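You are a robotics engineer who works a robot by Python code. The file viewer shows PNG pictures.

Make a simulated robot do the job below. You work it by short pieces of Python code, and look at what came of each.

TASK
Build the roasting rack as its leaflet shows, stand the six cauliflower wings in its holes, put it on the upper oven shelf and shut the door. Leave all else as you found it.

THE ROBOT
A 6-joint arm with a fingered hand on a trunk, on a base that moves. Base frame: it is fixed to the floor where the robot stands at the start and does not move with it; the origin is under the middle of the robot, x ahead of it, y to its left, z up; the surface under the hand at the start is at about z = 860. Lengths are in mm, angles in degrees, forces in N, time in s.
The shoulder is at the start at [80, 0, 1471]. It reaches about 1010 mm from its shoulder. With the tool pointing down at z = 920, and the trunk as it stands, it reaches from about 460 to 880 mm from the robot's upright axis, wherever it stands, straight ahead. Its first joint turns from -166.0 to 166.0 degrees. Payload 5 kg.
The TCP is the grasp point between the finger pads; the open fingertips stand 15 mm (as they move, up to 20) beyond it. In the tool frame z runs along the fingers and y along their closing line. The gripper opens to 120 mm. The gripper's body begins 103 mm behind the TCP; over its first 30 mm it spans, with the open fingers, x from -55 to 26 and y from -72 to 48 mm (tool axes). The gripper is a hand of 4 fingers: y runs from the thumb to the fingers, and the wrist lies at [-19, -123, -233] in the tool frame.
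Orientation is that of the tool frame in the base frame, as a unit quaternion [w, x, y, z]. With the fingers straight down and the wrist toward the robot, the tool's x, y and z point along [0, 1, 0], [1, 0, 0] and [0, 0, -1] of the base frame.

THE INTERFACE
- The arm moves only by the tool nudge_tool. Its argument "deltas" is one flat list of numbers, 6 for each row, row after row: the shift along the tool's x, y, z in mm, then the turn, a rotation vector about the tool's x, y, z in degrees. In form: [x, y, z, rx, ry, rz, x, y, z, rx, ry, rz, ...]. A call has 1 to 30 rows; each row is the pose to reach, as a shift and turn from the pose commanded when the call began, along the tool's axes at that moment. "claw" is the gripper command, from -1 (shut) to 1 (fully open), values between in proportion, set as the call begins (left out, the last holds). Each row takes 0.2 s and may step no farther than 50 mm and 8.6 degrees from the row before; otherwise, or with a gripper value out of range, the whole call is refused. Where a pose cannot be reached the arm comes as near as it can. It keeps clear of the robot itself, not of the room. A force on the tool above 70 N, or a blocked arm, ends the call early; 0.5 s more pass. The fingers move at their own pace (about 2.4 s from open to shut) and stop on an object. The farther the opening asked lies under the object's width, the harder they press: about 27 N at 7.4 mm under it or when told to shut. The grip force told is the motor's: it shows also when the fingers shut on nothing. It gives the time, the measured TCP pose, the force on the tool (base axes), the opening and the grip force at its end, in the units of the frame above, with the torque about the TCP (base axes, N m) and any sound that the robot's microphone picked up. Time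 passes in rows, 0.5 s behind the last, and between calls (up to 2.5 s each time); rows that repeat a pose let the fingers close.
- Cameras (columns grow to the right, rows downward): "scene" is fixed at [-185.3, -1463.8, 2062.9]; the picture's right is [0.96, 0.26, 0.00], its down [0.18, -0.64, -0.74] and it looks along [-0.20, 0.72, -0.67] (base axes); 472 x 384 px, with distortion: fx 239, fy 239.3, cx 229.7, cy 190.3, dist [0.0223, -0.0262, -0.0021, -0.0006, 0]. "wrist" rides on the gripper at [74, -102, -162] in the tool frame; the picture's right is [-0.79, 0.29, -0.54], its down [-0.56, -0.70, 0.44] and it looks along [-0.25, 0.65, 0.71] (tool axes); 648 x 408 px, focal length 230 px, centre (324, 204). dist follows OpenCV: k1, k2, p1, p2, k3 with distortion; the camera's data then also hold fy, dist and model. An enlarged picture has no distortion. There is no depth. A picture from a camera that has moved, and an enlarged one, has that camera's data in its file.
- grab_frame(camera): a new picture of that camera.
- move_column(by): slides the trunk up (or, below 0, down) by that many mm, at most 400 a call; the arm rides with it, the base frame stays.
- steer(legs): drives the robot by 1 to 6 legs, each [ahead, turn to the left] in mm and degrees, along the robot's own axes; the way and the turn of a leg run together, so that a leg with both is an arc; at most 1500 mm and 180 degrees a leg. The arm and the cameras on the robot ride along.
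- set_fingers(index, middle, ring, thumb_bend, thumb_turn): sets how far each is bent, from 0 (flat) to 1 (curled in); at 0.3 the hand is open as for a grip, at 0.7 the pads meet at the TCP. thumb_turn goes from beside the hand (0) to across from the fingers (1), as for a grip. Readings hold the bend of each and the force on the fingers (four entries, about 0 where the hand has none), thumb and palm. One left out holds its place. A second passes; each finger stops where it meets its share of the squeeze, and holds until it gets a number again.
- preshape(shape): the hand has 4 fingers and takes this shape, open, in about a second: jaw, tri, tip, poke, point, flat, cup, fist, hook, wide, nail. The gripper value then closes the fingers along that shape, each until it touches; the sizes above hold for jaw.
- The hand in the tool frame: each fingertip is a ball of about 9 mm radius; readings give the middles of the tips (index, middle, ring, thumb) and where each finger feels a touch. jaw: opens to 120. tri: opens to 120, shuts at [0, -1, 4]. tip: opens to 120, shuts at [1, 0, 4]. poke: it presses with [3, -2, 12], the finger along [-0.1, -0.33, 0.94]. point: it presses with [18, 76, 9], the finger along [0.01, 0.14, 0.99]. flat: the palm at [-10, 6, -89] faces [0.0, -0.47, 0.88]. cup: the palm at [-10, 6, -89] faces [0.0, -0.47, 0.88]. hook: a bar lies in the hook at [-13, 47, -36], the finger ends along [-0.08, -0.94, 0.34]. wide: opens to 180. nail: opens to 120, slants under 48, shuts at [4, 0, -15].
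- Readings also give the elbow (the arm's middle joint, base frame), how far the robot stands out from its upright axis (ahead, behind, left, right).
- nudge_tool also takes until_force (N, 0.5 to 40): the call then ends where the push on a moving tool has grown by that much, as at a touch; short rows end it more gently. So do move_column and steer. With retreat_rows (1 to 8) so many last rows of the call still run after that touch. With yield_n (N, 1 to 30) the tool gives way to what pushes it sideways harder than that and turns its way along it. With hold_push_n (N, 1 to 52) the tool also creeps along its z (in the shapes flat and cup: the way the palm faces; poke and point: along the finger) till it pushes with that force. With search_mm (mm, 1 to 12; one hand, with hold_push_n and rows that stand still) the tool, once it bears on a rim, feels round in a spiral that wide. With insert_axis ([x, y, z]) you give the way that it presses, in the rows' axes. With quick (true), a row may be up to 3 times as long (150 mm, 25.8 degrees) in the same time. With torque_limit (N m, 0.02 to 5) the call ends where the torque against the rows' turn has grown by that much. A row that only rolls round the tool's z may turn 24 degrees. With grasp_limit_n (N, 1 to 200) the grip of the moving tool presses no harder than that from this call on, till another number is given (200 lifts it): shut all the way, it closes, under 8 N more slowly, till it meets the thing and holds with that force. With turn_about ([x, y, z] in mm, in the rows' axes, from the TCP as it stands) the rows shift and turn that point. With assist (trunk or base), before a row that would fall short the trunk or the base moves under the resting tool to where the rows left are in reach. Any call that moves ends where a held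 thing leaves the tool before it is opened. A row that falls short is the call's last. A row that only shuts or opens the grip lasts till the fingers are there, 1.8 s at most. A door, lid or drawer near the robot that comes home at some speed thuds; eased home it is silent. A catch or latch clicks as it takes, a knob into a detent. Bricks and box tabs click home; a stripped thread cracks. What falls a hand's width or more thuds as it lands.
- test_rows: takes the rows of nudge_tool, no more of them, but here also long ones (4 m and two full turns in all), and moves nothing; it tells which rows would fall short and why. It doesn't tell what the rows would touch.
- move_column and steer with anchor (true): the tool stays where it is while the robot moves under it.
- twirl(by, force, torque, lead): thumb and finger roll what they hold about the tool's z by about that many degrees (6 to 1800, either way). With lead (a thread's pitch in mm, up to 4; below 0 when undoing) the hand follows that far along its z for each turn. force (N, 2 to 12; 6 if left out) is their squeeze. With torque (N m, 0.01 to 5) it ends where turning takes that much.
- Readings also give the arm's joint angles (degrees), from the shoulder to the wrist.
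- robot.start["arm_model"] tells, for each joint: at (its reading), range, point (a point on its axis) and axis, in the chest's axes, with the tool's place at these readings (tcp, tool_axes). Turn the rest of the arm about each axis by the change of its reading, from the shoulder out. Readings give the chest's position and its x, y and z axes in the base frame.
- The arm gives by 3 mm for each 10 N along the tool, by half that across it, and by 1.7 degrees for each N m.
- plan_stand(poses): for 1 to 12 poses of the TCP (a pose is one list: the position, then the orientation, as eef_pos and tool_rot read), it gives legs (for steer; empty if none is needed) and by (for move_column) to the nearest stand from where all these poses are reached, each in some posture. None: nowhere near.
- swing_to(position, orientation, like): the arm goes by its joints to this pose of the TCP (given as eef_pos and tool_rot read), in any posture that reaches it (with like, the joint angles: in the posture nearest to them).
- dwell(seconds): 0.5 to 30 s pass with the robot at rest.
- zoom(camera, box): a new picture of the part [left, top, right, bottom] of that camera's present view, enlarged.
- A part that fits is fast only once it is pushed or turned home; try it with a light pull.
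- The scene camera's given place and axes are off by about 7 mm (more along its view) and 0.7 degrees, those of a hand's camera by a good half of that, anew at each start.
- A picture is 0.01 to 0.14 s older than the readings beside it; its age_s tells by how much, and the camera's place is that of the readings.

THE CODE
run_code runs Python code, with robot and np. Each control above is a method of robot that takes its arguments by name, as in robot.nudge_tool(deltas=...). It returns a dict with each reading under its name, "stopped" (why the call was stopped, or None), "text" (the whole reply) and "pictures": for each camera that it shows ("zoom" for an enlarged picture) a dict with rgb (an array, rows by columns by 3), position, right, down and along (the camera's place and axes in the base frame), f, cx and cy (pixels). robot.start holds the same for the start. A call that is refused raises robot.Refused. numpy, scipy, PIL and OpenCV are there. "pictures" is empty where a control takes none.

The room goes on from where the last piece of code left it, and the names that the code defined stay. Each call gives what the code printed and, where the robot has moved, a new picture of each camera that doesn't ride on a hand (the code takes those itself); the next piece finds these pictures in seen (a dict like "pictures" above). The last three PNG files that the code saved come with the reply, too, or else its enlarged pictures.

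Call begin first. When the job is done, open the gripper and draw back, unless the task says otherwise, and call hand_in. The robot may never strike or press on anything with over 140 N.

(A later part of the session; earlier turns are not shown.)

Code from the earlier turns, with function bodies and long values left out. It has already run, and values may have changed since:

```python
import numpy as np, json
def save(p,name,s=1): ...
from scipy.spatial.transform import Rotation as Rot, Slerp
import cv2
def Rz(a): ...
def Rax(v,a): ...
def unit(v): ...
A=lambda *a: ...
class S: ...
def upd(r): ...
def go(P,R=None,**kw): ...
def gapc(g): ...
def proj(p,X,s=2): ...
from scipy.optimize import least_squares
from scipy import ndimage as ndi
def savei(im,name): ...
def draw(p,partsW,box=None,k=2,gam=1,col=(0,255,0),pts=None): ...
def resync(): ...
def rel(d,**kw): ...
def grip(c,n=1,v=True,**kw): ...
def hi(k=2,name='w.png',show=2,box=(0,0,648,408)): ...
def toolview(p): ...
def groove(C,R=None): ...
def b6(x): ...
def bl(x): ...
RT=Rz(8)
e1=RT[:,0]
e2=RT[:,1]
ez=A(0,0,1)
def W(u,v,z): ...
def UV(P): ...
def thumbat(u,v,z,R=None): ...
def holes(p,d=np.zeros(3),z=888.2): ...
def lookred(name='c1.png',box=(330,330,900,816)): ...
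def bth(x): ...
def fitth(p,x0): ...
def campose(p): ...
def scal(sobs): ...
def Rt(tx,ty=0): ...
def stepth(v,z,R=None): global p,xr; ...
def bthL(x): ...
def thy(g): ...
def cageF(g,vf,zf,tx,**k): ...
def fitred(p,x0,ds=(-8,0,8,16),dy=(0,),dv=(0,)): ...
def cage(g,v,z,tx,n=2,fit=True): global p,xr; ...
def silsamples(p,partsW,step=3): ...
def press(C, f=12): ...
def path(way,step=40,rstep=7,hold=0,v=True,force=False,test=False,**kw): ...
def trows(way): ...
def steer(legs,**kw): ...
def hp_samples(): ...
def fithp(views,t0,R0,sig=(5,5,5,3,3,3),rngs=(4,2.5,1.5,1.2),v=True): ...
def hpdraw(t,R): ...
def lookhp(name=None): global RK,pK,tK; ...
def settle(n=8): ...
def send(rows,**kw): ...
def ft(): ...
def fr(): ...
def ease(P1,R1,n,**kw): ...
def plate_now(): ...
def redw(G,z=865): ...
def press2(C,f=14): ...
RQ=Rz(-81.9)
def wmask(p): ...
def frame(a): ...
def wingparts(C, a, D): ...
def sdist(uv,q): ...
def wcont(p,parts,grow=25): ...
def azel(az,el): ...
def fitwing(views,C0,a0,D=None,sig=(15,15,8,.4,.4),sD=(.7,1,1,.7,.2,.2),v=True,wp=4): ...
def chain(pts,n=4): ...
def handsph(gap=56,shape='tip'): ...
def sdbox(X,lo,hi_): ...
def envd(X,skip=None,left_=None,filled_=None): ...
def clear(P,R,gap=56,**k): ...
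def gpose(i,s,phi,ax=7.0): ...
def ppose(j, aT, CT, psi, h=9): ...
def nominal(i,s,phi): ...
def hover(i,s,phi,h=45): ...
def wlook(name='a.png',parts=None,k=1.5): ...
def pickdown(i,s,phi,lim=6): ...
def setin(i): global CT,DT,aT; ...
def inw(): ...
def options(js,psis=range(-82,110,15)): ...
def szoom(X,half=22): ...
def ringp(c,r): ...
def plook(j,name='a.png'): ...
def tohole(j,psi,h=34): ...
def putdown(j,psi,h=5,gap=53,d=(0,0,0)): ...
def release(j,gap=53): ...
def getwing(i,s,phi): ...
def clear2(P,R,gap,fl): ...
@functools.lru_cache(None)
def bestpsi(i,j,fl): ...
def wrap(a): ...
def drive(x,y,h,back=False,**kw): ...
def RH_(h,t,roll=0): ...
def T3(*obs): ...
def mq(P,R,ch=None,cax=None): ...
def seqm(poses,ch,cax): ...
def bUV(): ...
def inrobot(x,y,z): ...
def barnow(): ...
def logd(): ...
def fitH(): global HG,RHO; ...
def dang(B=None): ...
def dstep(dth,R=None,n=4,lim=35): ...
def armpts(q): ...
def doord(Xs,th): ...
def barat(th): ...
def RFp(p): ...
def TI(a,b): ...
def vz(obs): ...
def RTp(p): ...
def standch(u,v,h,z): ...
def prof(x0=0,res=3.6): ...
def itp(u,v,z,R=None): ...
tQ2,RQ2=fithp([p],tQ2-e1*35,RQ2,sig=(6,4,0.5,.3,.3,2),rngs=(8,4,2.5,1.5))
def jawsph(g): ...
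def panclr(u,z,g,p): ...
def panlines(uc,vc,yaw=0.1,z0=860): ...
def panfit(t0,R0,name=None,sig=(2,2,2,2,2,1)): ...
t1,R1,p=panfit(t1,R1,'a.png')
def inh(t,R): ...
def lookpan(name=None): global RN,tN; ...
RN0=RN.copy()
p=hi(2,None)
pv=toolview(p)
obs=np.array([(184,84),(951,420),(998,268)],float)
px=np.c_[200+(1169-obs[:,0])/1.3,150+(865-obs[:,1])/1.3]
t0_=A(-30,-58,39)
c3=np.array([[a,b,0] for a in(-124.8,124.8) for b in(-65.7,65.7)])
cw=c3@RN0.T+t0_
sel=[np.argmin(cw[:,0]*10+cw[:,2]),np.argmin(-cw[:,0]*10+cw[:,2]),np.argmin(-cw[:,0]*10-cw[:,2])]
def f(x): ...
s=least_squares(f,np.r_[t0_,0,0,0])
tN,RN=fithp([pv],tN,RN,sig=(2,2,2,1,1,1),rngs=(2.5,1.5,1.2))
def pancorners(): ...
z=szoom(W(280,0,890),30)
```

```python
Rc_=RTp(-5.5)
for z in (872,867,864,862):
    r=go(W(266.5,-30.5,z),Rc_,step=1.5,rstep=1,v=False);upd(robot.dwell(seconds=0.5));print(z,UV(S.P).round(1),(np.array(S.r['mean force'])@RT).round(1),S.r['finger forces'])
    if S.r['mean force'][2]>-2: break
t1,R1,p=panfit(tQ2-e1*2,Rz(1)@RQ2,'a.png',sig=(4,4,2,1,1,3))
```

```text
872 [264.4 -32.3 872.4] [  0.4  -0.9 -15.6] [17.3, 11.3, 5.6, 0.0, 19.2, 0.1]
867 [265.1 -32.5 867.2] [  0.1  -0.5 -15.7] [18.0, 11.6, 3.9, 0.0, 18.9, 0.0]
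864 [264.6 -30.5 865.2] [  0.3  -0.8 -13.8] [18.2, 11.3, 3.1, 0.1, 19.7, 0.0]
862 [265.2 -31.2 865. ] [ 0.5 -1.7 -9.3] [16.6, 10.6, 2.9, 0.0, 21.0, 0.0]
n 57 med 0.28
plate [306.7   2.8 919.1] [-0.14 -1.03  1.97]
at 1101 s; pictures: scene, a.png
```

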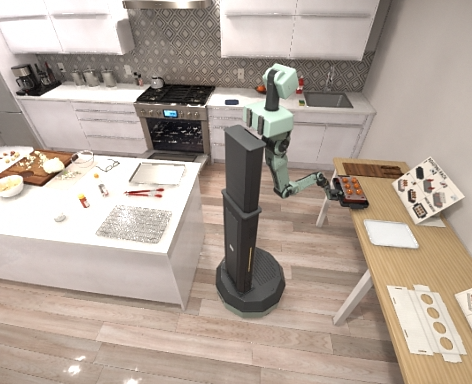

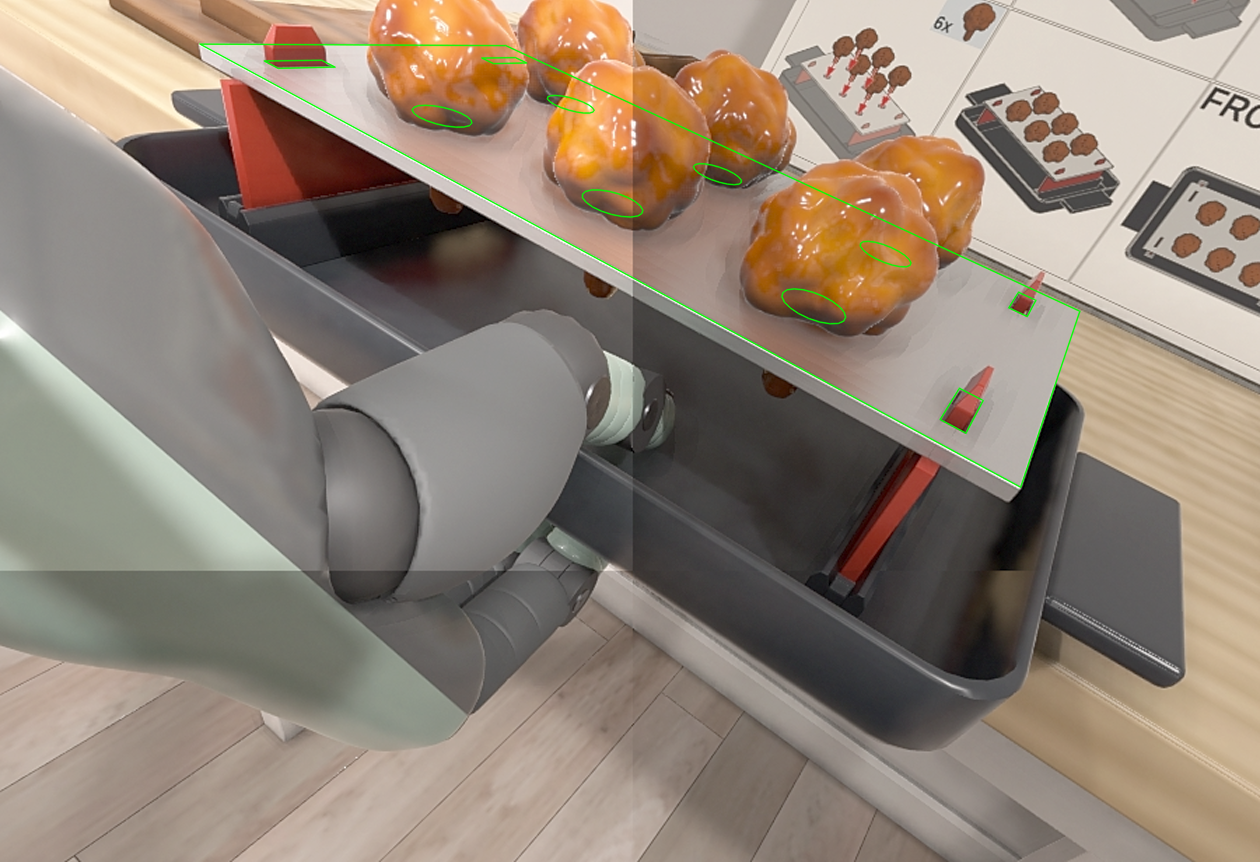

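```python
go(W(269,-30.5,862),Rc_,step=1,v=False)
grip(gapc(8),3,v=False);fr();grip(gapc(20),4,v=False);upd(robot.dwell(seconds=0.5));fr();print(UV(S.P))
t1,R1,p=panfit(t1+e1*2,R1,'a.png',sig=(4,4,2,1,1,3))
```

```text
1103.4 gap 9.4 grip 6.4 [4.6, 3.7, 1.8, 0.1, 3.4, 0.1] F [0.05, -0.06, -8.94] T [-0.13, 0.19, 0.05]
  tips [[8.9, 11.7, 3.3], [-14.3, 13.4, 3.5], [-36.3, 13.4, 0.0], [1.1, -10.2, 2.8]] 
  touch [[8.1, 6.6, 3.5], [-13.8, 6.5, 3.2], [-35.4, 6.1, 0.8], [1.9, -21.0, -46.7]]
1106.9 gap 20.8 grip 0.0 [0.0, 0.0, 0.0, 0.0, 0.0, 0.0] F [-0.21, -0.08, -0.22] T [0.0, 0.0, 0.03]
  tips [[8.0, 18.9, 4.9], [-14.8, 18.6, 4.2], [-35.8, 20.1, 1.2], [0.0, -20.3, 2.0]] 
  touch None
[265.52 -32.07 863.9 ]
n 51 med 0.26
plate [308.2   1.8 918.5] [-0.2  -0.5   2.33]
at 1107 s; pictures: scene, a.png
```

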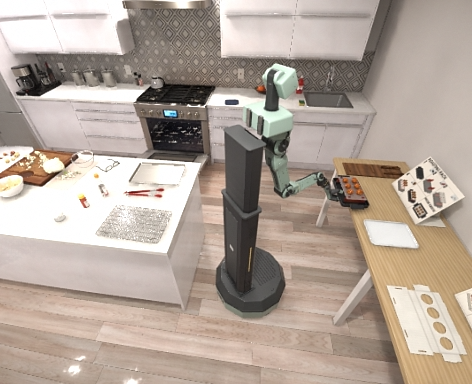

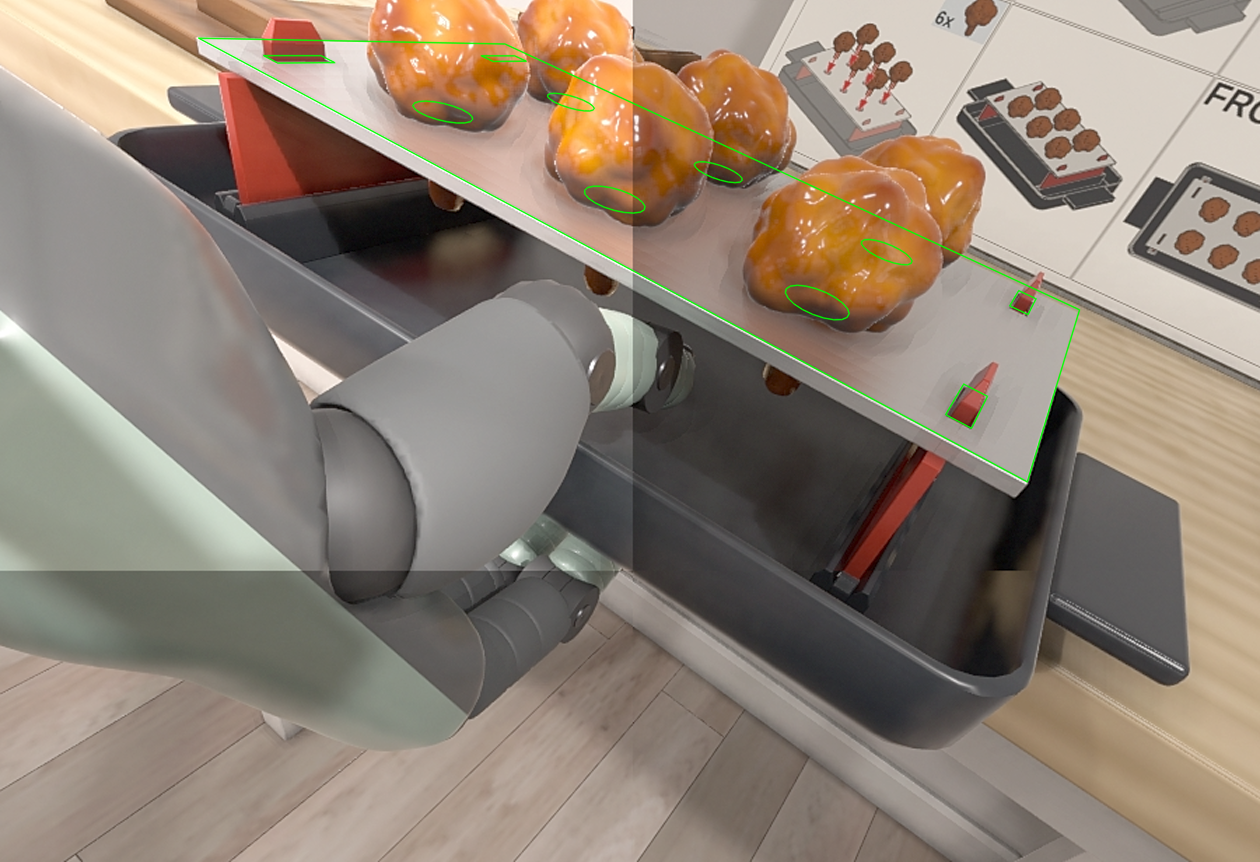

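```python
resync();Rc_=Rz(2.3)@RTp(-6)
r=go(W(265,-10.5,863),Rc_,step=3,rstep=1,until_force=2,v=False);fr();print(UV(S.P),r['stopped'])
grip(gapc(10),3,v=False);fr()
grip(-1,4,v=False);upd(robot.dwell(seconds=1));fr()
t1,R1,p=panfit(t1,R1,None,sig=(3,3,2,2,2,2))
tN,RN=inh(t1,R1);RN0=RN.copy();resync()
for dz in (4,4,4,4,6):
    rel((0,0,dz),step=1.5,v=False);lookpan()
for k in range(3): upd(robot.dwell(seconds=3));lookpan('a.png')
fr();print(pancorners())
```

```text
1108.9 gap 20.8 grip 0.0 [0.0, 0.0, 0.1, 0.0, 0.1, 0.0] F [-0.3, 0.3, 0.0] T [0.01, 0.03, -0.03]
  tips [[8.0, 18.9, 4.9], [-14.8, 18.6, 4.2], [-35.8, 20.1, 1.2], [0.0, -20.3, 2.0]] 
  touch None
[265.75  -8.87 862.1 ] None
1110.4 gap 11.6 grip 8.6 [3.1, 0.0, 0.5, 0.1, 7.1, 0.0] F [0.46, 0.19, 1.21] T [0.02, 0.02, -0.01]
  tips [[7.8, 9.8, 3.3], [-14.4, 11.5, 2.9], [-35.9, 10.6, 0.3], [0.8, -9.0, 0.8]] 
  touch [[8.1, 2.1, 2.3], None, [-35.7, 3.0, -0.9], [0.8, -0.9, 1.7]]
1112.3 gap 7.7 grip 26.3 [11.6, 3.6, 3.4, 0.1, 23.3, 0.0] F [0.87, 0.4, 4.45] T [-0.1, 0.19, -0.06]
  tips [[7.7, 8.7, 3.1], [-14.2, 10.3, 2.9], [-35.9, 9.8, 0.2], [0.9, -8.1, 1.9]] 
  touch [[7.2, 3.0, 3.0], [-13.5, 3.0, 2.3], [-36.4, 4.0, -1.1], [0.9, -0.9, 2.4]]
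n 56 med 0.26
plate [307.1   2.4 919.4] [-0.18 -0.06  2.17]
1113.0 in tool [-10.2 -59.8  34.9] [ 0.22 -0.01  0.07] up [-0.1  0.2] [14.6, 5.0, 3.3, 0.0, 20.8, 0.1] 27.1 [0.9, 0.5, -2.9] [-0.12, 0.13, 0.01]
1114.0 in tool [-10.3 -58.   35. ] [0.2  0.07 0.35] up [0.1 0.1] [17.2, 6.3, 5.7, 0.1, 17.1, 0.0] 27.1 [0.3, 0.3, -12.6] [-0.26, 0.06, 0.03]
1115.1 in tool [ -8.9 -57.3  36.8] [-0.97  0.3   0.24] up [1.3 0.3] [19.5, 6.4, 5.6, 0.0, 18.2, 0.0] 26.6 [0.0, 2.3, -13.7] [-0.14, 0.19, 0.04]
1115.9 in tool [ -8.5 -56.2  37.7] [-2.08  0.56  0.48] up [2.9 0.3] [20.1, 7.2, 6.5, 0.0, 19.2, 0.1] 26.8 [-0.6, 0.2, -15.2] [-0.23, 0.48, 0.04]
1117.2 in tool [ -8.2 -56.7  38.4] [-0.66  0.23  1.7 ] up [ 1.1 -0.9] [21.2, 7.8, 4.9, 0.1, 18.5, 0.0] 27.3 [-0.3, 0.2, -16.2] [-0.27, 0.52, 0.04]
1120.8 in tool [ -4.6 -56.   39.5] [-0.19  0.81  2.88] up [ 0.3 -2.5] [21.4, 7.7, 6.5, 0.0, 19.0, 0.1] 26.5 [0.12, -0.11, -16.94] [-0.31, 0.61, -0.02]
1124.0 in tool [ -4.6 -55.9  39.2] [-0.39  0.88  2.99] up [ 0.4 -2.6] [21.3, 7.7, 6.0, 0.0, 18.4, 0.0] 26.9 [-0.09, -0.12, -16.6] [-0.31, 0.6, -0.04]
1127.0 in tool [ -4.  -55.   38.8] [-3.21  2.48  3.29] up [ 3.1 -2.7] [21.5, 8.1, 6.0, 0.0, 18.9, 0.1] 27.2 [-0.11, -0.27, -16.66] [-0.32, 0.62, -0.04]
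1127.0 gap 9.3 grip 27.2 [21.5, 8.1, 6.0, 0.0, 18.9, 0.1] F [-0.11, -0.27, -16.66] T [-0.32, 0.62, -0.04]
  tips [[6.8, 14.2, 4.6], [-14.5, 11.8, 3.1], [-34.9, 10.9, 1.1], [-0.2, -5.7, 0.6]] 
  touch [[6.7, 6.3, 3.8], [-13.6, 6.2, 2.9], [-35.3, 5.0, 0.8], [0.7, -21.3, -50.0]]
[[ 222.  139.  884.]
 [ 398.  138.  874.]
 [ 219. -140.  870.]
 [ 395. -142.  861.]]
at 1127 s; pictures: scene, a.png
```

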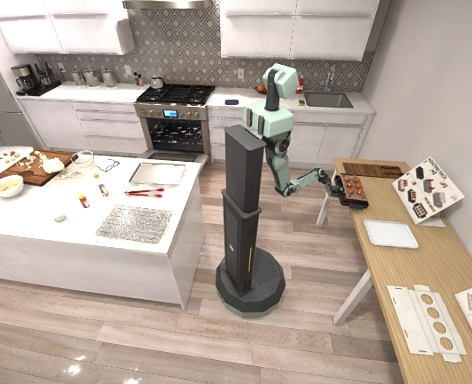

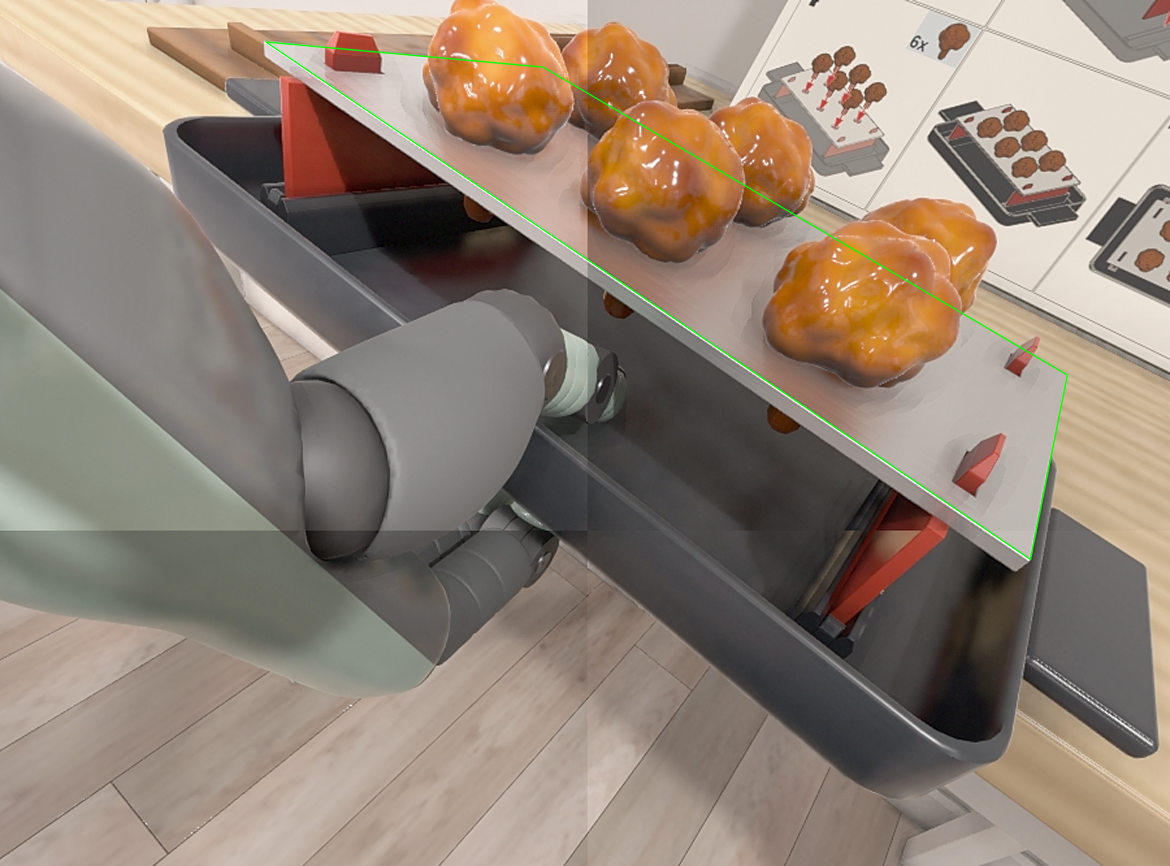

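```python
rel((0,0,6),step=1.5,v=False);lookpan();print(pancorners()[:,2])
rel((0,0,8),step=1.5,v=False);lookpan();print(pancorners()[:,2])
for k in range(4): upd(robot.dwell(seconds=2.5));lookpan('a.png');print(pancorners()[:,2],S.r['fingertips'])
```

```text
1128.6 in tool [ -1.9 -54.2  40.2] [-3.42  2.67  4.8 ] up [ 3.5 -4.4] [22.4, 8.5, 4.4, 0.1, 18.7, 0.1] 27.1 [-0.5, -0.4, -17.5] [-0.23, 0.69, 0.0]
[896. 885. 874. 863.]
1130.4 in tool [ -1.7 -54.6  39.8] [-3.19  2.63  4.97] up [ 3.4 -4.5] [22.4, 8.5, 4.3, 0.1, 18.6, 0.0] 26.7 [0.0, 1.0, -17.5] [-0.23, 0.69, -0.03]
[904. 893. 882. 872.]
1133.0 in tool [ -1.7 -54.5  39.8] [-3.3   2.67  4.99] up [ 3.3 -4.5] [22.6, 8.4, 4.3, 0.0, 18.6, 0.0] 27.0 [-0.17, -0.18, -17.5] [-0.21, 0.71, 0.02]
[904. 893. 882. 871.] [[6.8, 14.2, 4.6], [-14.5, 11.8, 3.1], [-36.1, 11.1, 1.0], [-0.2, -5.7, 0.6]]
1135.5 in tool [ -1.1 -54.5  39.5] [-3.45  2.58  5.94] up [ 3.5 -5.5] [22.6, 8.8, 3.9, 0.1, 18.6, 0.0] 26.9 [0.02, 0.04, -17.16] [-0.25, 0.7, 0.01]
[906. 895. 880. 869.] [[6.6, 13.0, 4.2], [-14.5, 11.8, 3.1], [-36.0, 9.2, 1.3], [-0.2, -5.7, 0.6]]
1138.0 in tool [ -1.2 -54.5  39.4] [-3.47  2.63  5.91] up [ 3.5 -5.4] [22.7, 8.8, 3.9, 0.1, 18.6, 0.1] 27.2 [0.06, -0.14, -17.27] [-0.22, 0.69, 0.01]
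[906. 895. 880. 869.] [[6.6, 13.0, 4.2], [-14.5, 11.8, 3.1], [-36.0, 9.2, 1.3], [-0.2, -5.7, 0.6]]
1140.5 in tool [ -1.2 -54.6  39.4] [-3.39  2.65  5.92] up [ 3.4 -5.4] [22.3, 10.3, 3.6, 0.0, 19.6, 0.0] 28.1 [-0.02, -0.15, -17.31] [-0.25, 0.66, -0.04]
[906. 896. 880. 869.] [[6.6, 13.0, 4.2], [-13.1, 12.3, 3.5], [-36.0, 9.2, 1.3], [0.1, -4.9, 0.9]]
at 1140 s; pictures: scene, a.png
```

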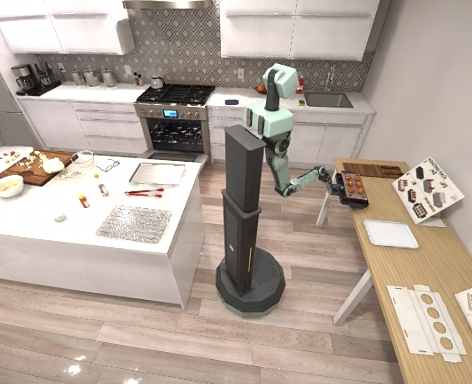

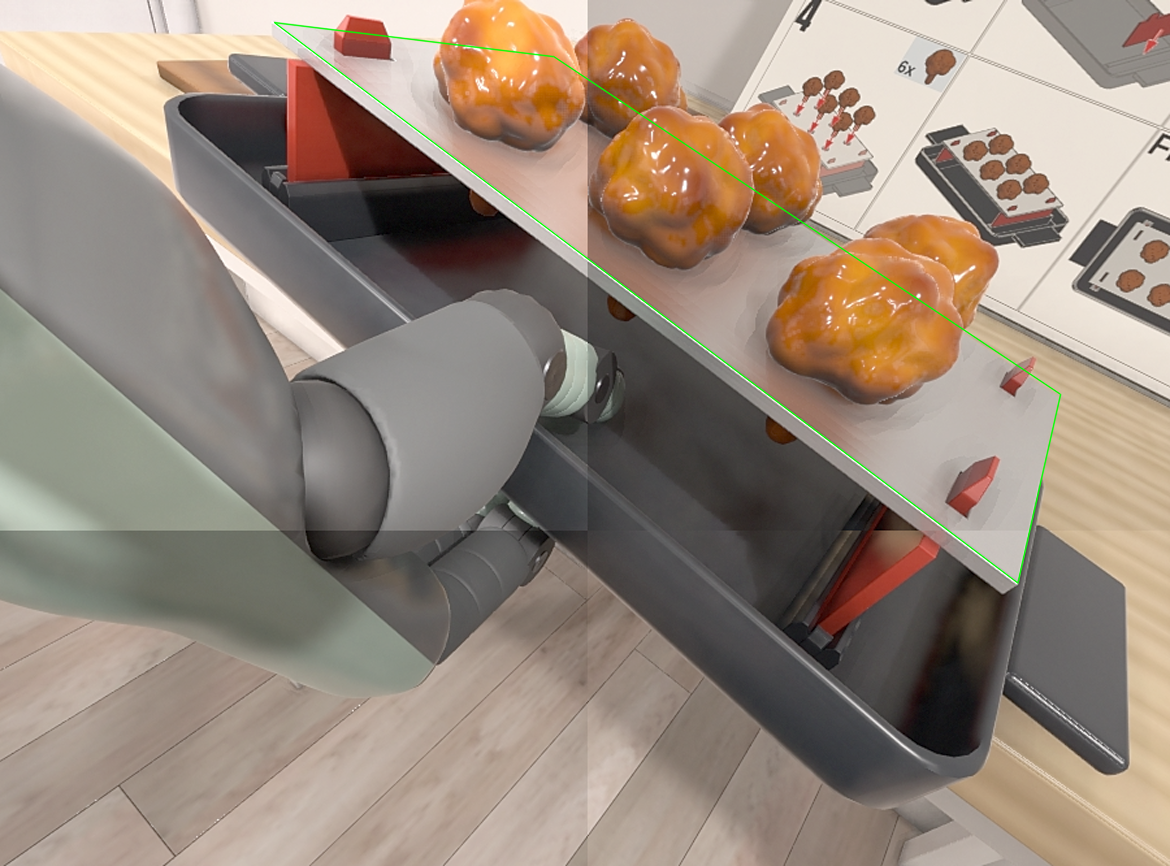

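```python
Rc_=Rz(2.3)@RTp(-4.5)
for z in (885,875,869,865,862):
    r=go(W(266,-10.5,z),Rc_,step=2,rstep=1,v=False);lookpan()
print(pancorners(),UV(S.P))
grip(gapc(8),3,v=False);grip(gapc(20),4,v=False);upd(robot.dwell(seconds=0.5));fr();lookpan('a.png');print(pancorners(),UV(S.P))
```

```text
1142.5 in tool [ -2.4 -53.7  38.9] [-3.76  2.8   5.32] up [ 2.  -4.6] [17.6, 9.1, 6.8, 0.0, 19.6, 0.0] 26.9 [0.0, -0.1, -15.4] [-0.41, 0.45, 0.0]
1143.9 in tool [ -7.  -53.5  32.5] [-1.98  2.27  2.06] up [ 0.1 -1. ] [15.4, 9.5, 8.5, 0.0, 19.3, 0.0] 27.1 [0.5, 0.2, -15.8] [-0.56, 0.4, -0.03]
1144.9 in tool [ -9.1 -58.2  25.6] [-1.41  2.63  2.33] up [-0.6 -1.7] [14.3, 8.5, 8.8, 0.1, 18.6, 0.1] 26.5 [-0.9, 0.3, -13.3] [-0.47, 0.17, 0.0]
1145.5 in tool [ -8.6 -59.   25.7] [-1.1   2.43  2.11] up [-1.1 -1.7] [13.8, 7.5, 7.2, 0.0, 23.3, 0.0] 27.3 [0.2, -1.2, -5.7] [-0.35, 0.25, 0.04]
1146.2 in tool [ -9.  -60.4  25.3] [-0.74  2.29  2.01] up [-1.4 -1.8] [11.3, 6.2, 5.9, 0.0, 25.4, 0.0] 27.0 [0.3, 0.0, 1.5] [-0.28, 0.26, -0.02]
[[ 208.  141.  867.]
 [ 384.  142.  871.]
 [ 209. -139.  858.]
 [ 385. -138.  863.]] [265.69 -10.78 866.2 ]
1150.9 gap 21.9 grip 0.0 [0.0, 0.0, 0.0, 0.1, 0.0, 0.1] F [-0.43, -0.08, 0.05] T [0.02, 0.01, -0.02]
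  tips [[6.6, 19.1, 3.9], [-14.2, 19.7, 4.7], [-36.2, 19.5, 0.6], [-0.1, -20.1, 3.2]] 
  touch None
1150.9 in tool [ -9.1 -62.1  24.8] [-0.61  2.16  2.2 ] up [-1.2 -1.8] [0.0, 0.0, 0.0, 0.1, 0.0, 0.1] 0.0 [-0.43, -0.08, 0.05] [0.02, 0.01, -0.02]
[[ 208.  141.  867.]
 [ 384.  142.  871.]
 [ 210. -139.  859.]
 [ 386. -138.  863.]] [266.49 -10.79 865.  ]
at 1151 s; pictures: scene, a.png
```

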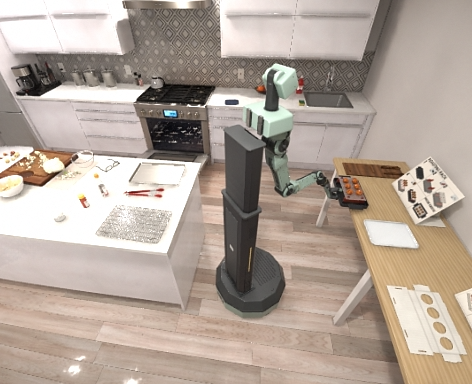

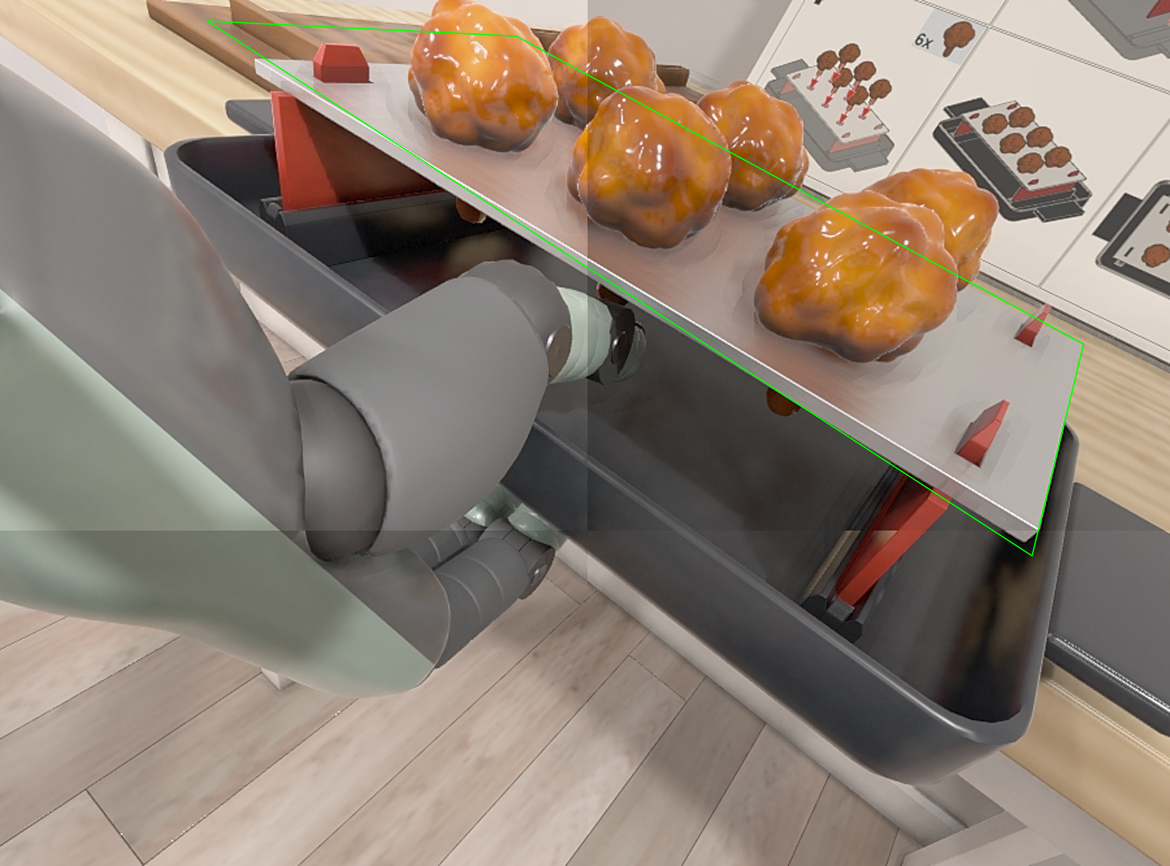

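```python
def tabblobs(p):
    im=cv2.GaussianBlur(p['rgb'].astype(np.float32),(0,0),0.8);R_,G_,B_=im[...,0],im[...,1],im[...,2]
    m=(R_>55)&(G_<0.55*R_)&(np.abs(G_-B_)<0.13*R_);m=ndi.binary_opening(m,iterations=1)
    lab,n=ndi.label(m);out=[]
    for i,s in enumerate(ndi.find_objects(lab)):
        a=(lab[s]==i+1).sum()
        if 60<a<1700: out.append((np.array(ndi.center_of_mass(lab==i+1))[::-1],a))
    return out
TABS=np.array([[a,b,4.0] for a in(-107.9,107.9) for b in(-45.9,45.9)])
def tabfit(pv,t0,R0):
    bl_=tabblobs(pv);tw=TABS@R0.T+t0
    sel=[np.argmin(tw[:,0]*10+tw[:,2]),np.argmin(-tw[:,0]*10+tw[:,2]),np.argmin(-tw[:,0]*10-tw[:,2])]
    pr=proj(pv,tw[sel],1);C=np.array([b[0] for b in bl_]);D_=np.linalg.norm(pr[:,None]-C[None],axis=2);k=D_.argmin(1);ok=D_.min(1)<55
    piv=A(-8,4,3)
    def un(x): Q=Rot.from_rotvec(x[3:]).as_matrix();return piv+Q@(t0-piv)+x[:3],Q@R0
    def f(x):
        t,R=un(x);return np.r_[((proj(pv,TABS[sel]@R.T+t,1)-C[k])[ok]).ravel()/2,x[:3]/4,x[3:]/np.radians(5)]
    s=least_squares(f,np.zeros(6));return un(s.x)+(int(ok.sum()),)
def lookpan(name=None,v=True):
    global tN,RN
    p=hi(2,None);pv=toolview(p);pv.pop('g',None);t,R,n=tabfit(pv,tN,RN)
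    try: tN,RN=fithp([pv],t,R,sig=(1.5,1.5,1.5,1,1,1),rngs=(2.5,1.5,1.2),v=False)
    except Exception: tN,RN=t,R
    tilt=(S.R@RN[:,2]);hz=unit(S.R[:,2]*A(1,1,0));hx=np.cross(hz,ez)
    S.tilt=np.degrees([tilt@hz,tilt@hx])
    if v: print(S.r['t'],n,'in tool',tN.round(1),np.degrees(Rot.from_matrix(RN@RN0.T).as_rotvec()).round(1),'lean fwd,right',S.tilt.round(1),S.r['finger forces'],S.r.get('mean force',S.r['ft_force']))
    if name: savei(cv2.rotate(draw(pv,hpdraw(tN,RN)[:1],(200,150,1100,816),1.3,0.7),cv2.ROTATE_180),name)
tN,RN=inh(W(308,0,920),Rz(0.3)@RQ)
lookpan('a.png');print(pancorners(),UV(S.P+S.R@tN))
```

```text
1150.9 3 in tool [ -7.9 -57.5  37.3] [-1.7  2.8  0.3] lean fwd,right [-0.2 -0.1] [0.0, 0.0, 0.0, 0.1, 0.0, 0.1] [-0.43, -0.08, 0.05]
[[ 220.  139.  859.]
 [ 396.  138.  859.]
 [ 220. -141.  859.]
 [ 396. -142.  860.]] [307.76  -1.19 919.43]
at 1151 s; pictures: a.png
```

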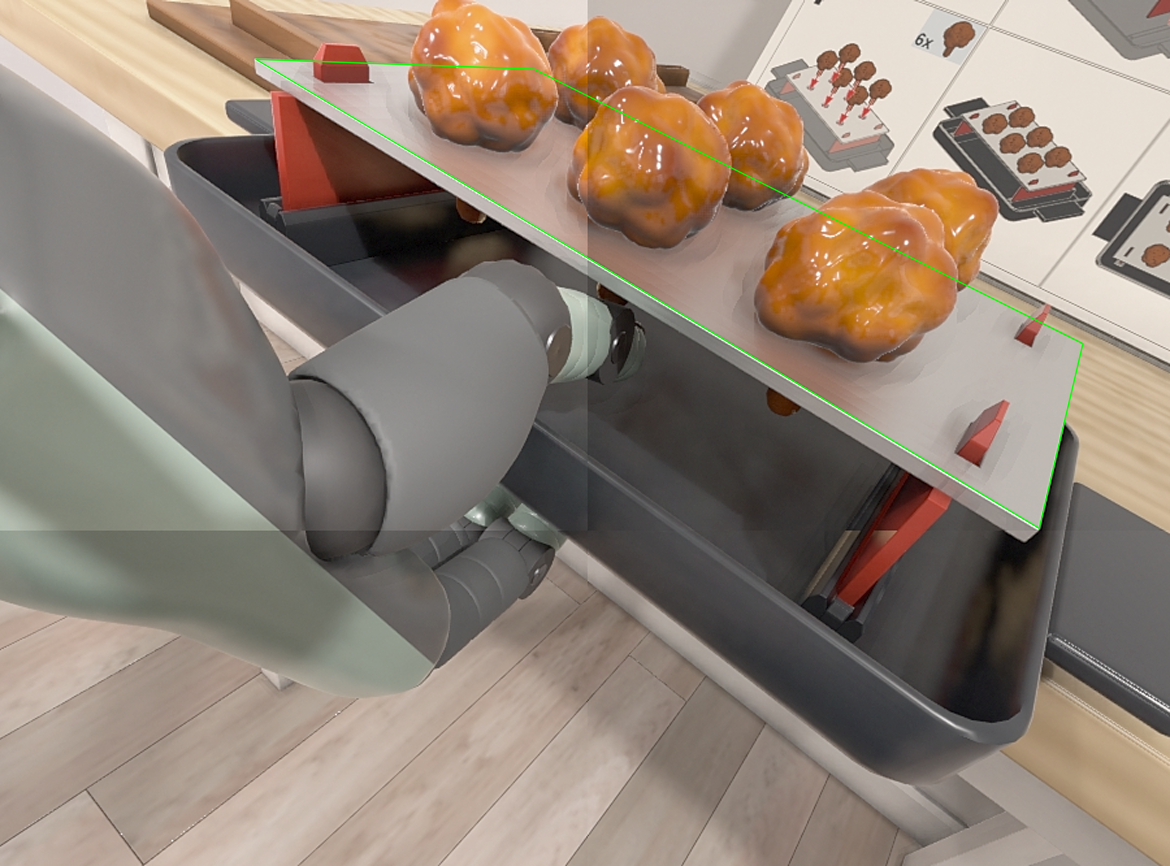

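```python
resync();Rc_=RTp(-4.5);tw_=S.P+S.R@tN;Rw_=S.R@RN
r=go(W(265.5,-17.2,863.5),Rc_,step=2,rstep=1,until_force=2,v=False);tN,RN=inh(tw_,Rw_);lookpan();print(UV(S.P),r['stopped'])
grip(gapc(10),3,v=False);grip(-1,4,v=False);upd(robot.dwell(seconds=0.6));lookpan();RN0=RN.copy();tN0=tN.copy();resync()
for dz in (5,5,6,8,8):
    rel((0,0,dz),step=1.5,v=False);lookpan()
for k in range(4): upd(robot.dwell(seconds=3));lookpan('a.png')
fr();print(pancorners())
```

```text
1152.2 3 in tool [-15.3 -63.3  38.4] [-1.8  0.6  0.1] lean fwd,right [-0.1 -0.1] [0.0, 0.0, 0.1, 0.0, 0.3, 0.0] [0.5, -0.4, -0.5]
[264.45 -15.96 859.  ] None
1155.8 3 in tool [-14.7 -60.2  36.2] [-0.4  0.6  0. ] lean fwd,right [-1.4 -0.1] [9.7, 3.2, 0.3, 0.1, 21.4, 0.0] [1.06, 0.26, 7.58]
1156.7 3 in tool [-14.6 -59.   37. ] [-0.9  0.   0.2] lean fwd,right [-0.2 -0.1] [12.2, 3.9, 2.6, 0.0, 21.2, 0.0] [2.7, 2.1, 1.2]
1157.8 3 in tool [-14.7 -58.   37.4] [-0.6 -0.   0.3] lean fwd,right [-0.2 -0.1] [14.4, 6.9, 3.3, 0.0, 20.0, 0.1] [1.4, 3.4, -5.2]
1158.8 3 in tool [-14.7 -56.   38.4] [-1.6 -0.1  0.6] lean fwd,right [ 1.1 -0.1] [18.4, 10.0, 4.8, 0.0, 19.3, 0.0] [-0.3, -0.3, -15.0]
1160.6 3 in tool [-13.5 -52.7  40.3] [-3.3  0.7  1.2] lean fwd,right [2.7 0.5] [18.1, 10.8, 6.0, 0.0, 21.1, 0.1] [0.7, -1.2, -17.3]
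1163.3 3 in tool [-13.2 -52.4  40.7] [-3.4  0.7  1.5] lean fwd,right [2.4 1.2] [17.4, 11.4, 5.0, 0.0, 19.3, 0.0] [0.1, -0.5, -17.9]
1166.3 3 in tool [-13.6 -52.5  40.8] [-3.4  0.6  1.2] lean fwd,right [2.4 0.8] [17.1, 11.7, 5.3, 0.1, 18.9, 0.0] [-0.04, 0.03, -17.26]
1169.3 3 in tool [-14.1 -52.7  40.6] [-3.3  0.3  1.3] lean fwd,right [2.2 0.9] [17.5, 11.4, 4.5, 0.1, 17.9, 0.0] [0.02, -0.17, -17.3]
1172.3 3 in tool [-14.2 -53.   40.4] [-3.2  0.6  0.1] lean fwd,right [ 2.  -0.2] [16.7, 11.2, 5.4, 0.0, 17.5, 0.1] [-0.16, 0.03, -17.48]
1175.3 3 in tool [-14.2 -52.9  40.5] [-3.2  0.6  0.1] lean fwd,right [ 2.  -0.2] [16.7, 11.2, 5.4, 0.0, 17.5, 0.0] [-0.09, 0.01, -17.36]
1175.3 gap 10.0 grip 27.3 [16.7, 11.2, 5.4, 0.0, 17.5, 0.0] F [-0.09, 0.01, -17.36] T [-0.32, 0.7, 0.0]
  tips [[7.9, 14.6, 3.7], [-13.6, 13.4, 3.9], [-36.3, 15.1, 1.2], [0.8, -3.9, -0.1]] 
  touch [[7.6, 8.1, 3.8], [-14.1, 7.6, 3.7], [-35.9, 8.0, 0.3], [2.1, -18.6, -47.3]]
[[ 221.  138.  882.]
 [ 396.  136.  876.]
 [ 218. -142.  884.]
 [ 394. -144.  878.]]
at 1175 s; pictures: scene, a.png
```

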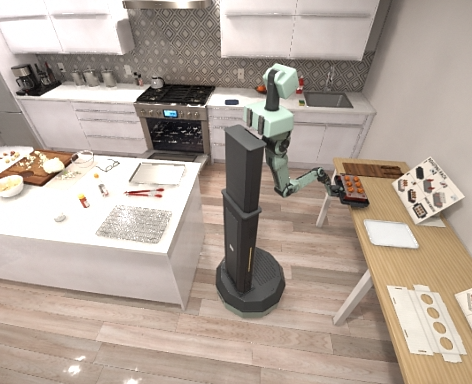

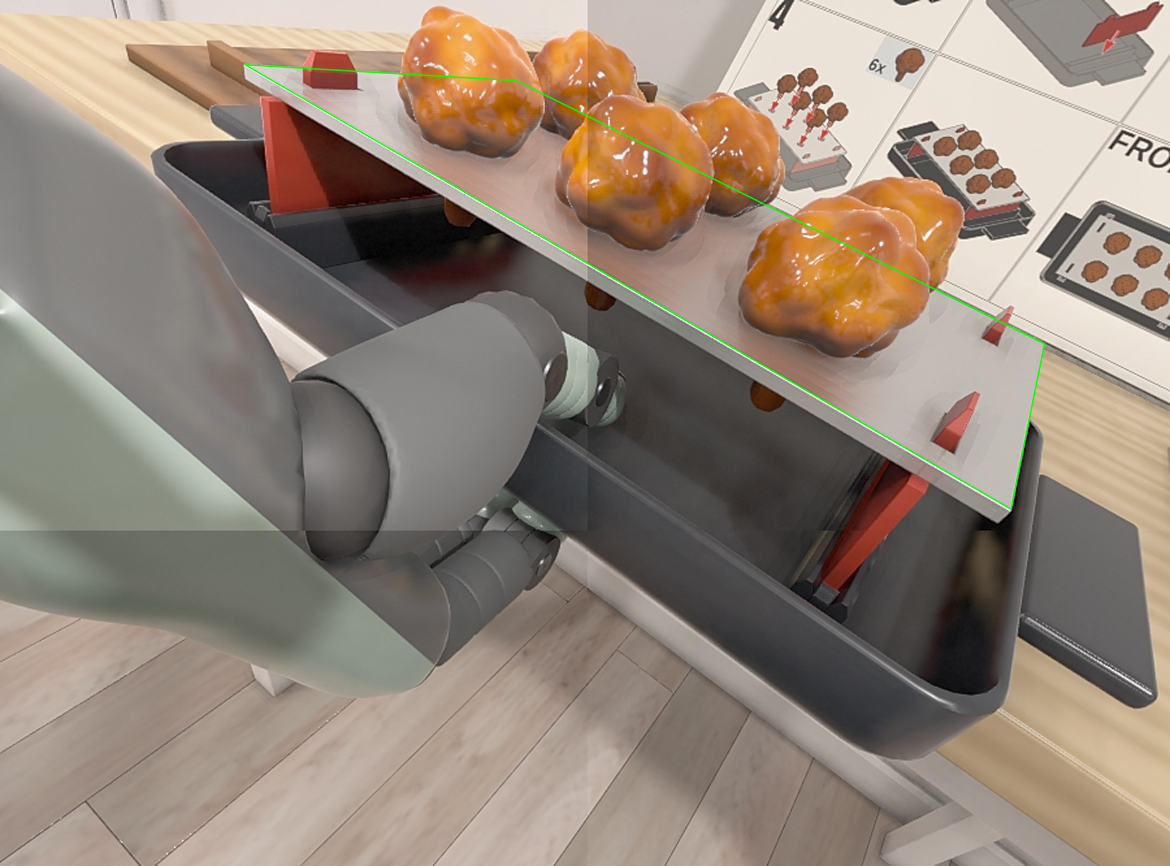

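```python
r=ease(S.Pc+A(0,0,22),Rax(-e2,3.5)@S.Rc,8);lookpan()
t_=S.r['t'];r=steer([(0,3)]);lookpan();r=steer([(0,-3)]);lookpan()
r=steer([(30,0)]);lookpan();r=steer([(-30,0)]);lookpan('a.png');fr();print(pancorners())
```

```text
1177.5 3 in tool [-14.5 -53.   40.2] [-3.2  0.5 -0. ] lean fwd,right [-1.8 -0.3] [16.9, 11.3, 5.2, 0.0, 17.3, 0.0] [0.3, -0.3, -17.5]
t 1178.4 P [237.7  53.4 911.9] err [0. 0. 0.] [0. 0. 0.] F [  0.2   0.7 -16.8] T [-0.54, 0.61, 0.04] gap 9.8 grip 27.1 q [  -6.   13.    0.   81.  -40.  -58. -126.] stop None {'touch': [[8.5, 7.1, 4.1], [-13.6, 7.9, 2.9], [-35.2, 10.3, -0.1], [2.1, -20.3, -48.2]]}
base [-312.4 -422.6   49.4] chest [-311.6 -420.  1446.1] [757.0, 296.0, 338.0, 338.0]
1178.4 3 in tool [-13.2 -52.7  36.3] [-1.8  0.   0.5] lean fwd,right [-3.3  0.2] [15.4, 12.2, 7.2, 0.0, 18.4, 0.1] [0.2, 0.7, -16.8]
t 1180.8 P [263.3  22.2 912.1] err [0. 0. 0.] [0. 0. 0.] F [ -0.4   0.2 -18.3] T [-0.34, 0.7, 0.0] gap 10.1 grip 26.9 q [  -6.   13.    0.   80.  -40.  -58. -125.] stop None {'touch': [[6.5, 9.1, 4.0], [-14.3, 7.6, 4.2], [-36.1, 7.7, 0.9], [1.8, -19.9, -47.7]]}
base [-314.8 -426.4   46.5] chest [-311.5 -420.8 1445.9] [756.0, 296.0, 338.0, 338.0]
1180.8 3 in tool [-14.7 -53.6  39.6] [-3.   0.1  0.3] lean fwd,right [-2.  0.] [18.8, 11.5, 5.1, 0.0, 18.6, 0.0] [-0.4, 0.2, -18.3]
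t 1183.2 P [282.9  43.4 911.3] err [0. 0. 0.] [0. 0. 0.] F [  0.7  -0.1 -17. ] T [-0.39, 0.67, 0.0] gap 9.7 grip 27.1 q [  -6.   13.    0.   80.  -40.  -58. -125.] stop None {'touch': [[7.3, 9.0, 4.5], [-13.7, 10.1, 5.2], [-35.5, 10.1, 0.1], [2.0, -19.4, -48.0]]}
base [-297.1 -404.1   46.4] chest [-289.9 -399.2 1446.8] [756.0, 296.0, 338.0, 338.0]
1183.2 3 in tool [-16.4 -51.   40.3] [-3.7  0.1 -1.3] lean fwd,right [-1.3 -1.5] [18.1, 11.2, 5.1, 0.1, 19.4, 0.1] [0.7, -0.1, -17.0]
t 1183.9 P [258.4  17.5 916.2] err [0. 0. 0.] [0. 0. 0.] F [ -1.3  -2.9 -15.9] T [-0.24, 0.68, 0.03] gap 9.7 grip 26.8 q [  -6.   13.    0.   81.  -40.  -58. -125.] stop None {'touch': [[6.9, 8.8, 3.9], [-13.8, 9.5, 5.3], [-36.0, 9.8, 0.1], [0.8, 6.1, -0.1]]}
base [-308.9 -424.4   46.1] chest [-317.8 -428.9 1448. ] [749.0, 296.0, 338.0, 338.0]
1183.9 3 in tool [-19.  -51.1  40. ] [-3.7 -0.4 -2.1] lean fwd,right [-1.6 -2.2] [18.8, 10.7, 3.5, 0.0, 18.8, 0.1] [-1.3, -2.9, -15.9]
1183.9 gap 9.7 grip 26.8 [18.8, 10.7, 3.5, 0.0, 18.8, 0.1] F [-1.3, -2.9, -15.9] T [-0.24, 0.68, 0.03]
  tips [[7.4, 15.6, 5.7], [-14.3, 15.9, 3.9], [-35.6, 16.8, 0.8], [1.2, -1.6, -0.9]] 
  touch [[6.9, 8.8, 3.9], [-13.8, 9.5, 5.3], [-36.0, 9.8, 0.1], [0.8, 6.1, -0.1]]
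[[ 211.  137.  899.]
 [ 387.  139.  904.]
 [ 214. -143.  910.]
 [ 390. -140.  915.]]
at 1184 s; pictures: scene, a.png
```

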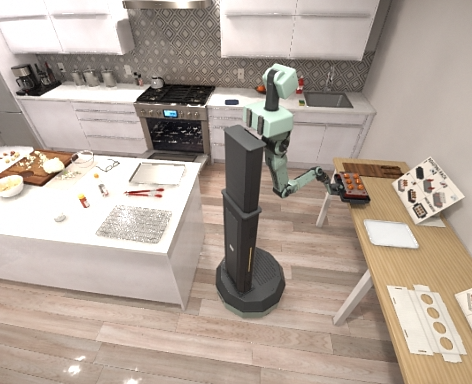

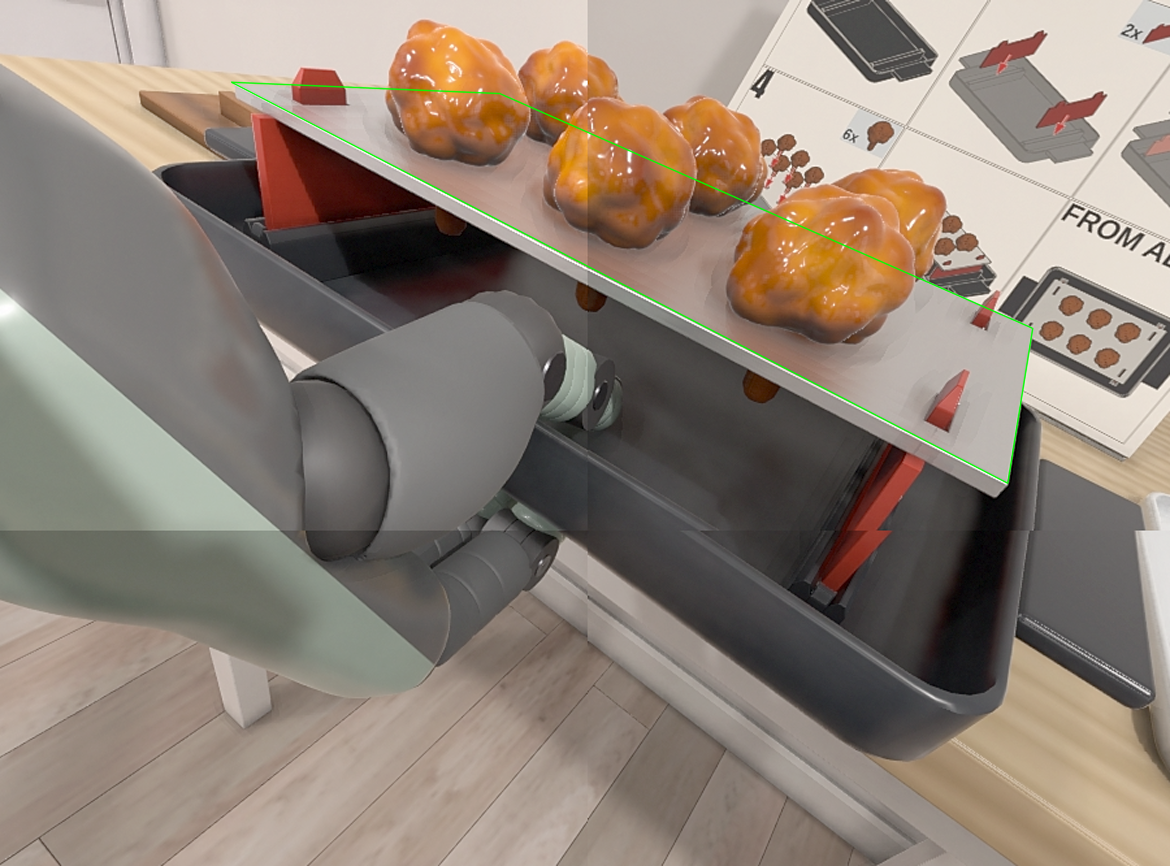

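```python
upd(robot.dwell(seconds=2));lookpan();fr()
def st2(legs,**kw):
    t0=S.r['t'];r=upd(robot.steer(legs=[[float(a),float(b)] for a,b in legs],**kw));resync()
    print('steer',legs,'dt %.1f'%(r['t']-t0),bUV(),'F',r['ft_force'],'chest off',(S.chest[:2]-S.base[:2]).round(1),r['stopped']);return r
for l in ((0,3),(0,-3),(30,0),(-30,0)):
    st2([l],until_force=12);lookpan()
upd(robot.dwell(seconds=1));lookpan('a.png');fr()
```

```text
1187.7 3 in tool [-17.1 -50.7  40. ] [-3.7 -0.1 -1.8] lean fwd,right [-1.2 -2.1] [17.8, 12.7, 4.2, 0.0, 19.6, 0.0] [-0.05, -0.14, -17.56]
1187.7 gap 9.7 grip 26.8 [17.8, 12.7, 4.2, 0.0, 19.6, 0.0] F [-0.05, -0.14, -17.56] T [-0.38, 0.64, 0.02]
  tips [[7.4, 15.6, 5.7], [-14.3, 15.9, 3.9], [-35.3, 17.1, -0.5], [1.2, -1.6, -0.9]] 
  touch [[7.4, 8.4, 3.9], [-14.2, 9.4, 4.7], [-35.2, 11.0, 0.2], [1.6, -19.6, -48.0]]
steer [(0, 3)] dt 1.3 [-373.4 -375.6   41.5] F [0.2, 0.1, -17.2] chest off [6.1 3. ] None
1189.0 3 in tool [-17.4 -51.1  33.6] [-2.6 -0.7 -1.4] lean fwd,right [-2.3 -1.8] [17.7, 12.7, 4.2, 0.0, 19.3, 0.1] [0.2, 0.1, -17.2]
steer [(0, -3)] dt 1.6 [-368.6 -376.1   38.4] F [0.2, -0.2, -17.6] chest off [1.3 1.6] None
1190.6 3 in tool [-17.9 -50.7  39.6] [-3.8 -0.1 -1.9] lean fwd,right [-1.1 -2.2] [18.1, 12.6, 4.0, 0.0, 19.4, 0.1] [0.2, -0.2, -17.6]
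steer [(30, 0)] dt 2.7 [-346.9 -360.6   38.4] F [0.3, 0.1, -16.9] chest off [2.7 4.5] None
1193.3 3 in tool [-17.1 -50.5  40.4] [-3.7 -0.1 -1.8] lean fwd,right [-1.2 -2.1] [17.7, 12.6, 4.4, 0.0, 19.4, 0.1] [0.3, 0.1, -16.9]
steer [(-30, 0)] dt 1.1 [-367.3 -371.7   38.2] F [-1.0, -0.6, -17.2] chest off [-1.4 -3.4] None
1194.4 3 in tool [-18.3 -50.5  40.2] [-3.8 -0.1 -1.9] lean fwd,right [-1.3 -2.2] [17.9, 12.6, 4.2, 0.1, 19.3, 0.1] [-1.0, -0.6, -17.2]
1196.1 3 in tool [-17.2 -50.5  40.3] [-3.8 -0.1 -1.8] lean fwd,right [-1.2 -2.2] [17.7, 12.6, 4.5, 0.0, 19.4, 0.1] [-0.16, 0.15, -17.35]
1196.1 gap 9.7 grip 26.8 [17.7, 12.6, 4.5, 0.0, 19.4, 0.1] F [-0.16, 0.15, -17.35] T [-0.37, 0.66, -0.03]
  tips [[7.4, 15.6, 5.7], [-14.3, 15.9, 3.9], [-35.3, 17.1, -0.5], [1.2, -1.6, -0.9]] 
  touch [[7.3, 9.0, 3.9], [-14.2, 9.3, 5.0], [-35.9, 10.6, -0.2], [2.0, -18.2, -47.9]]
at 1196 s; pictures: scene, a.png
```

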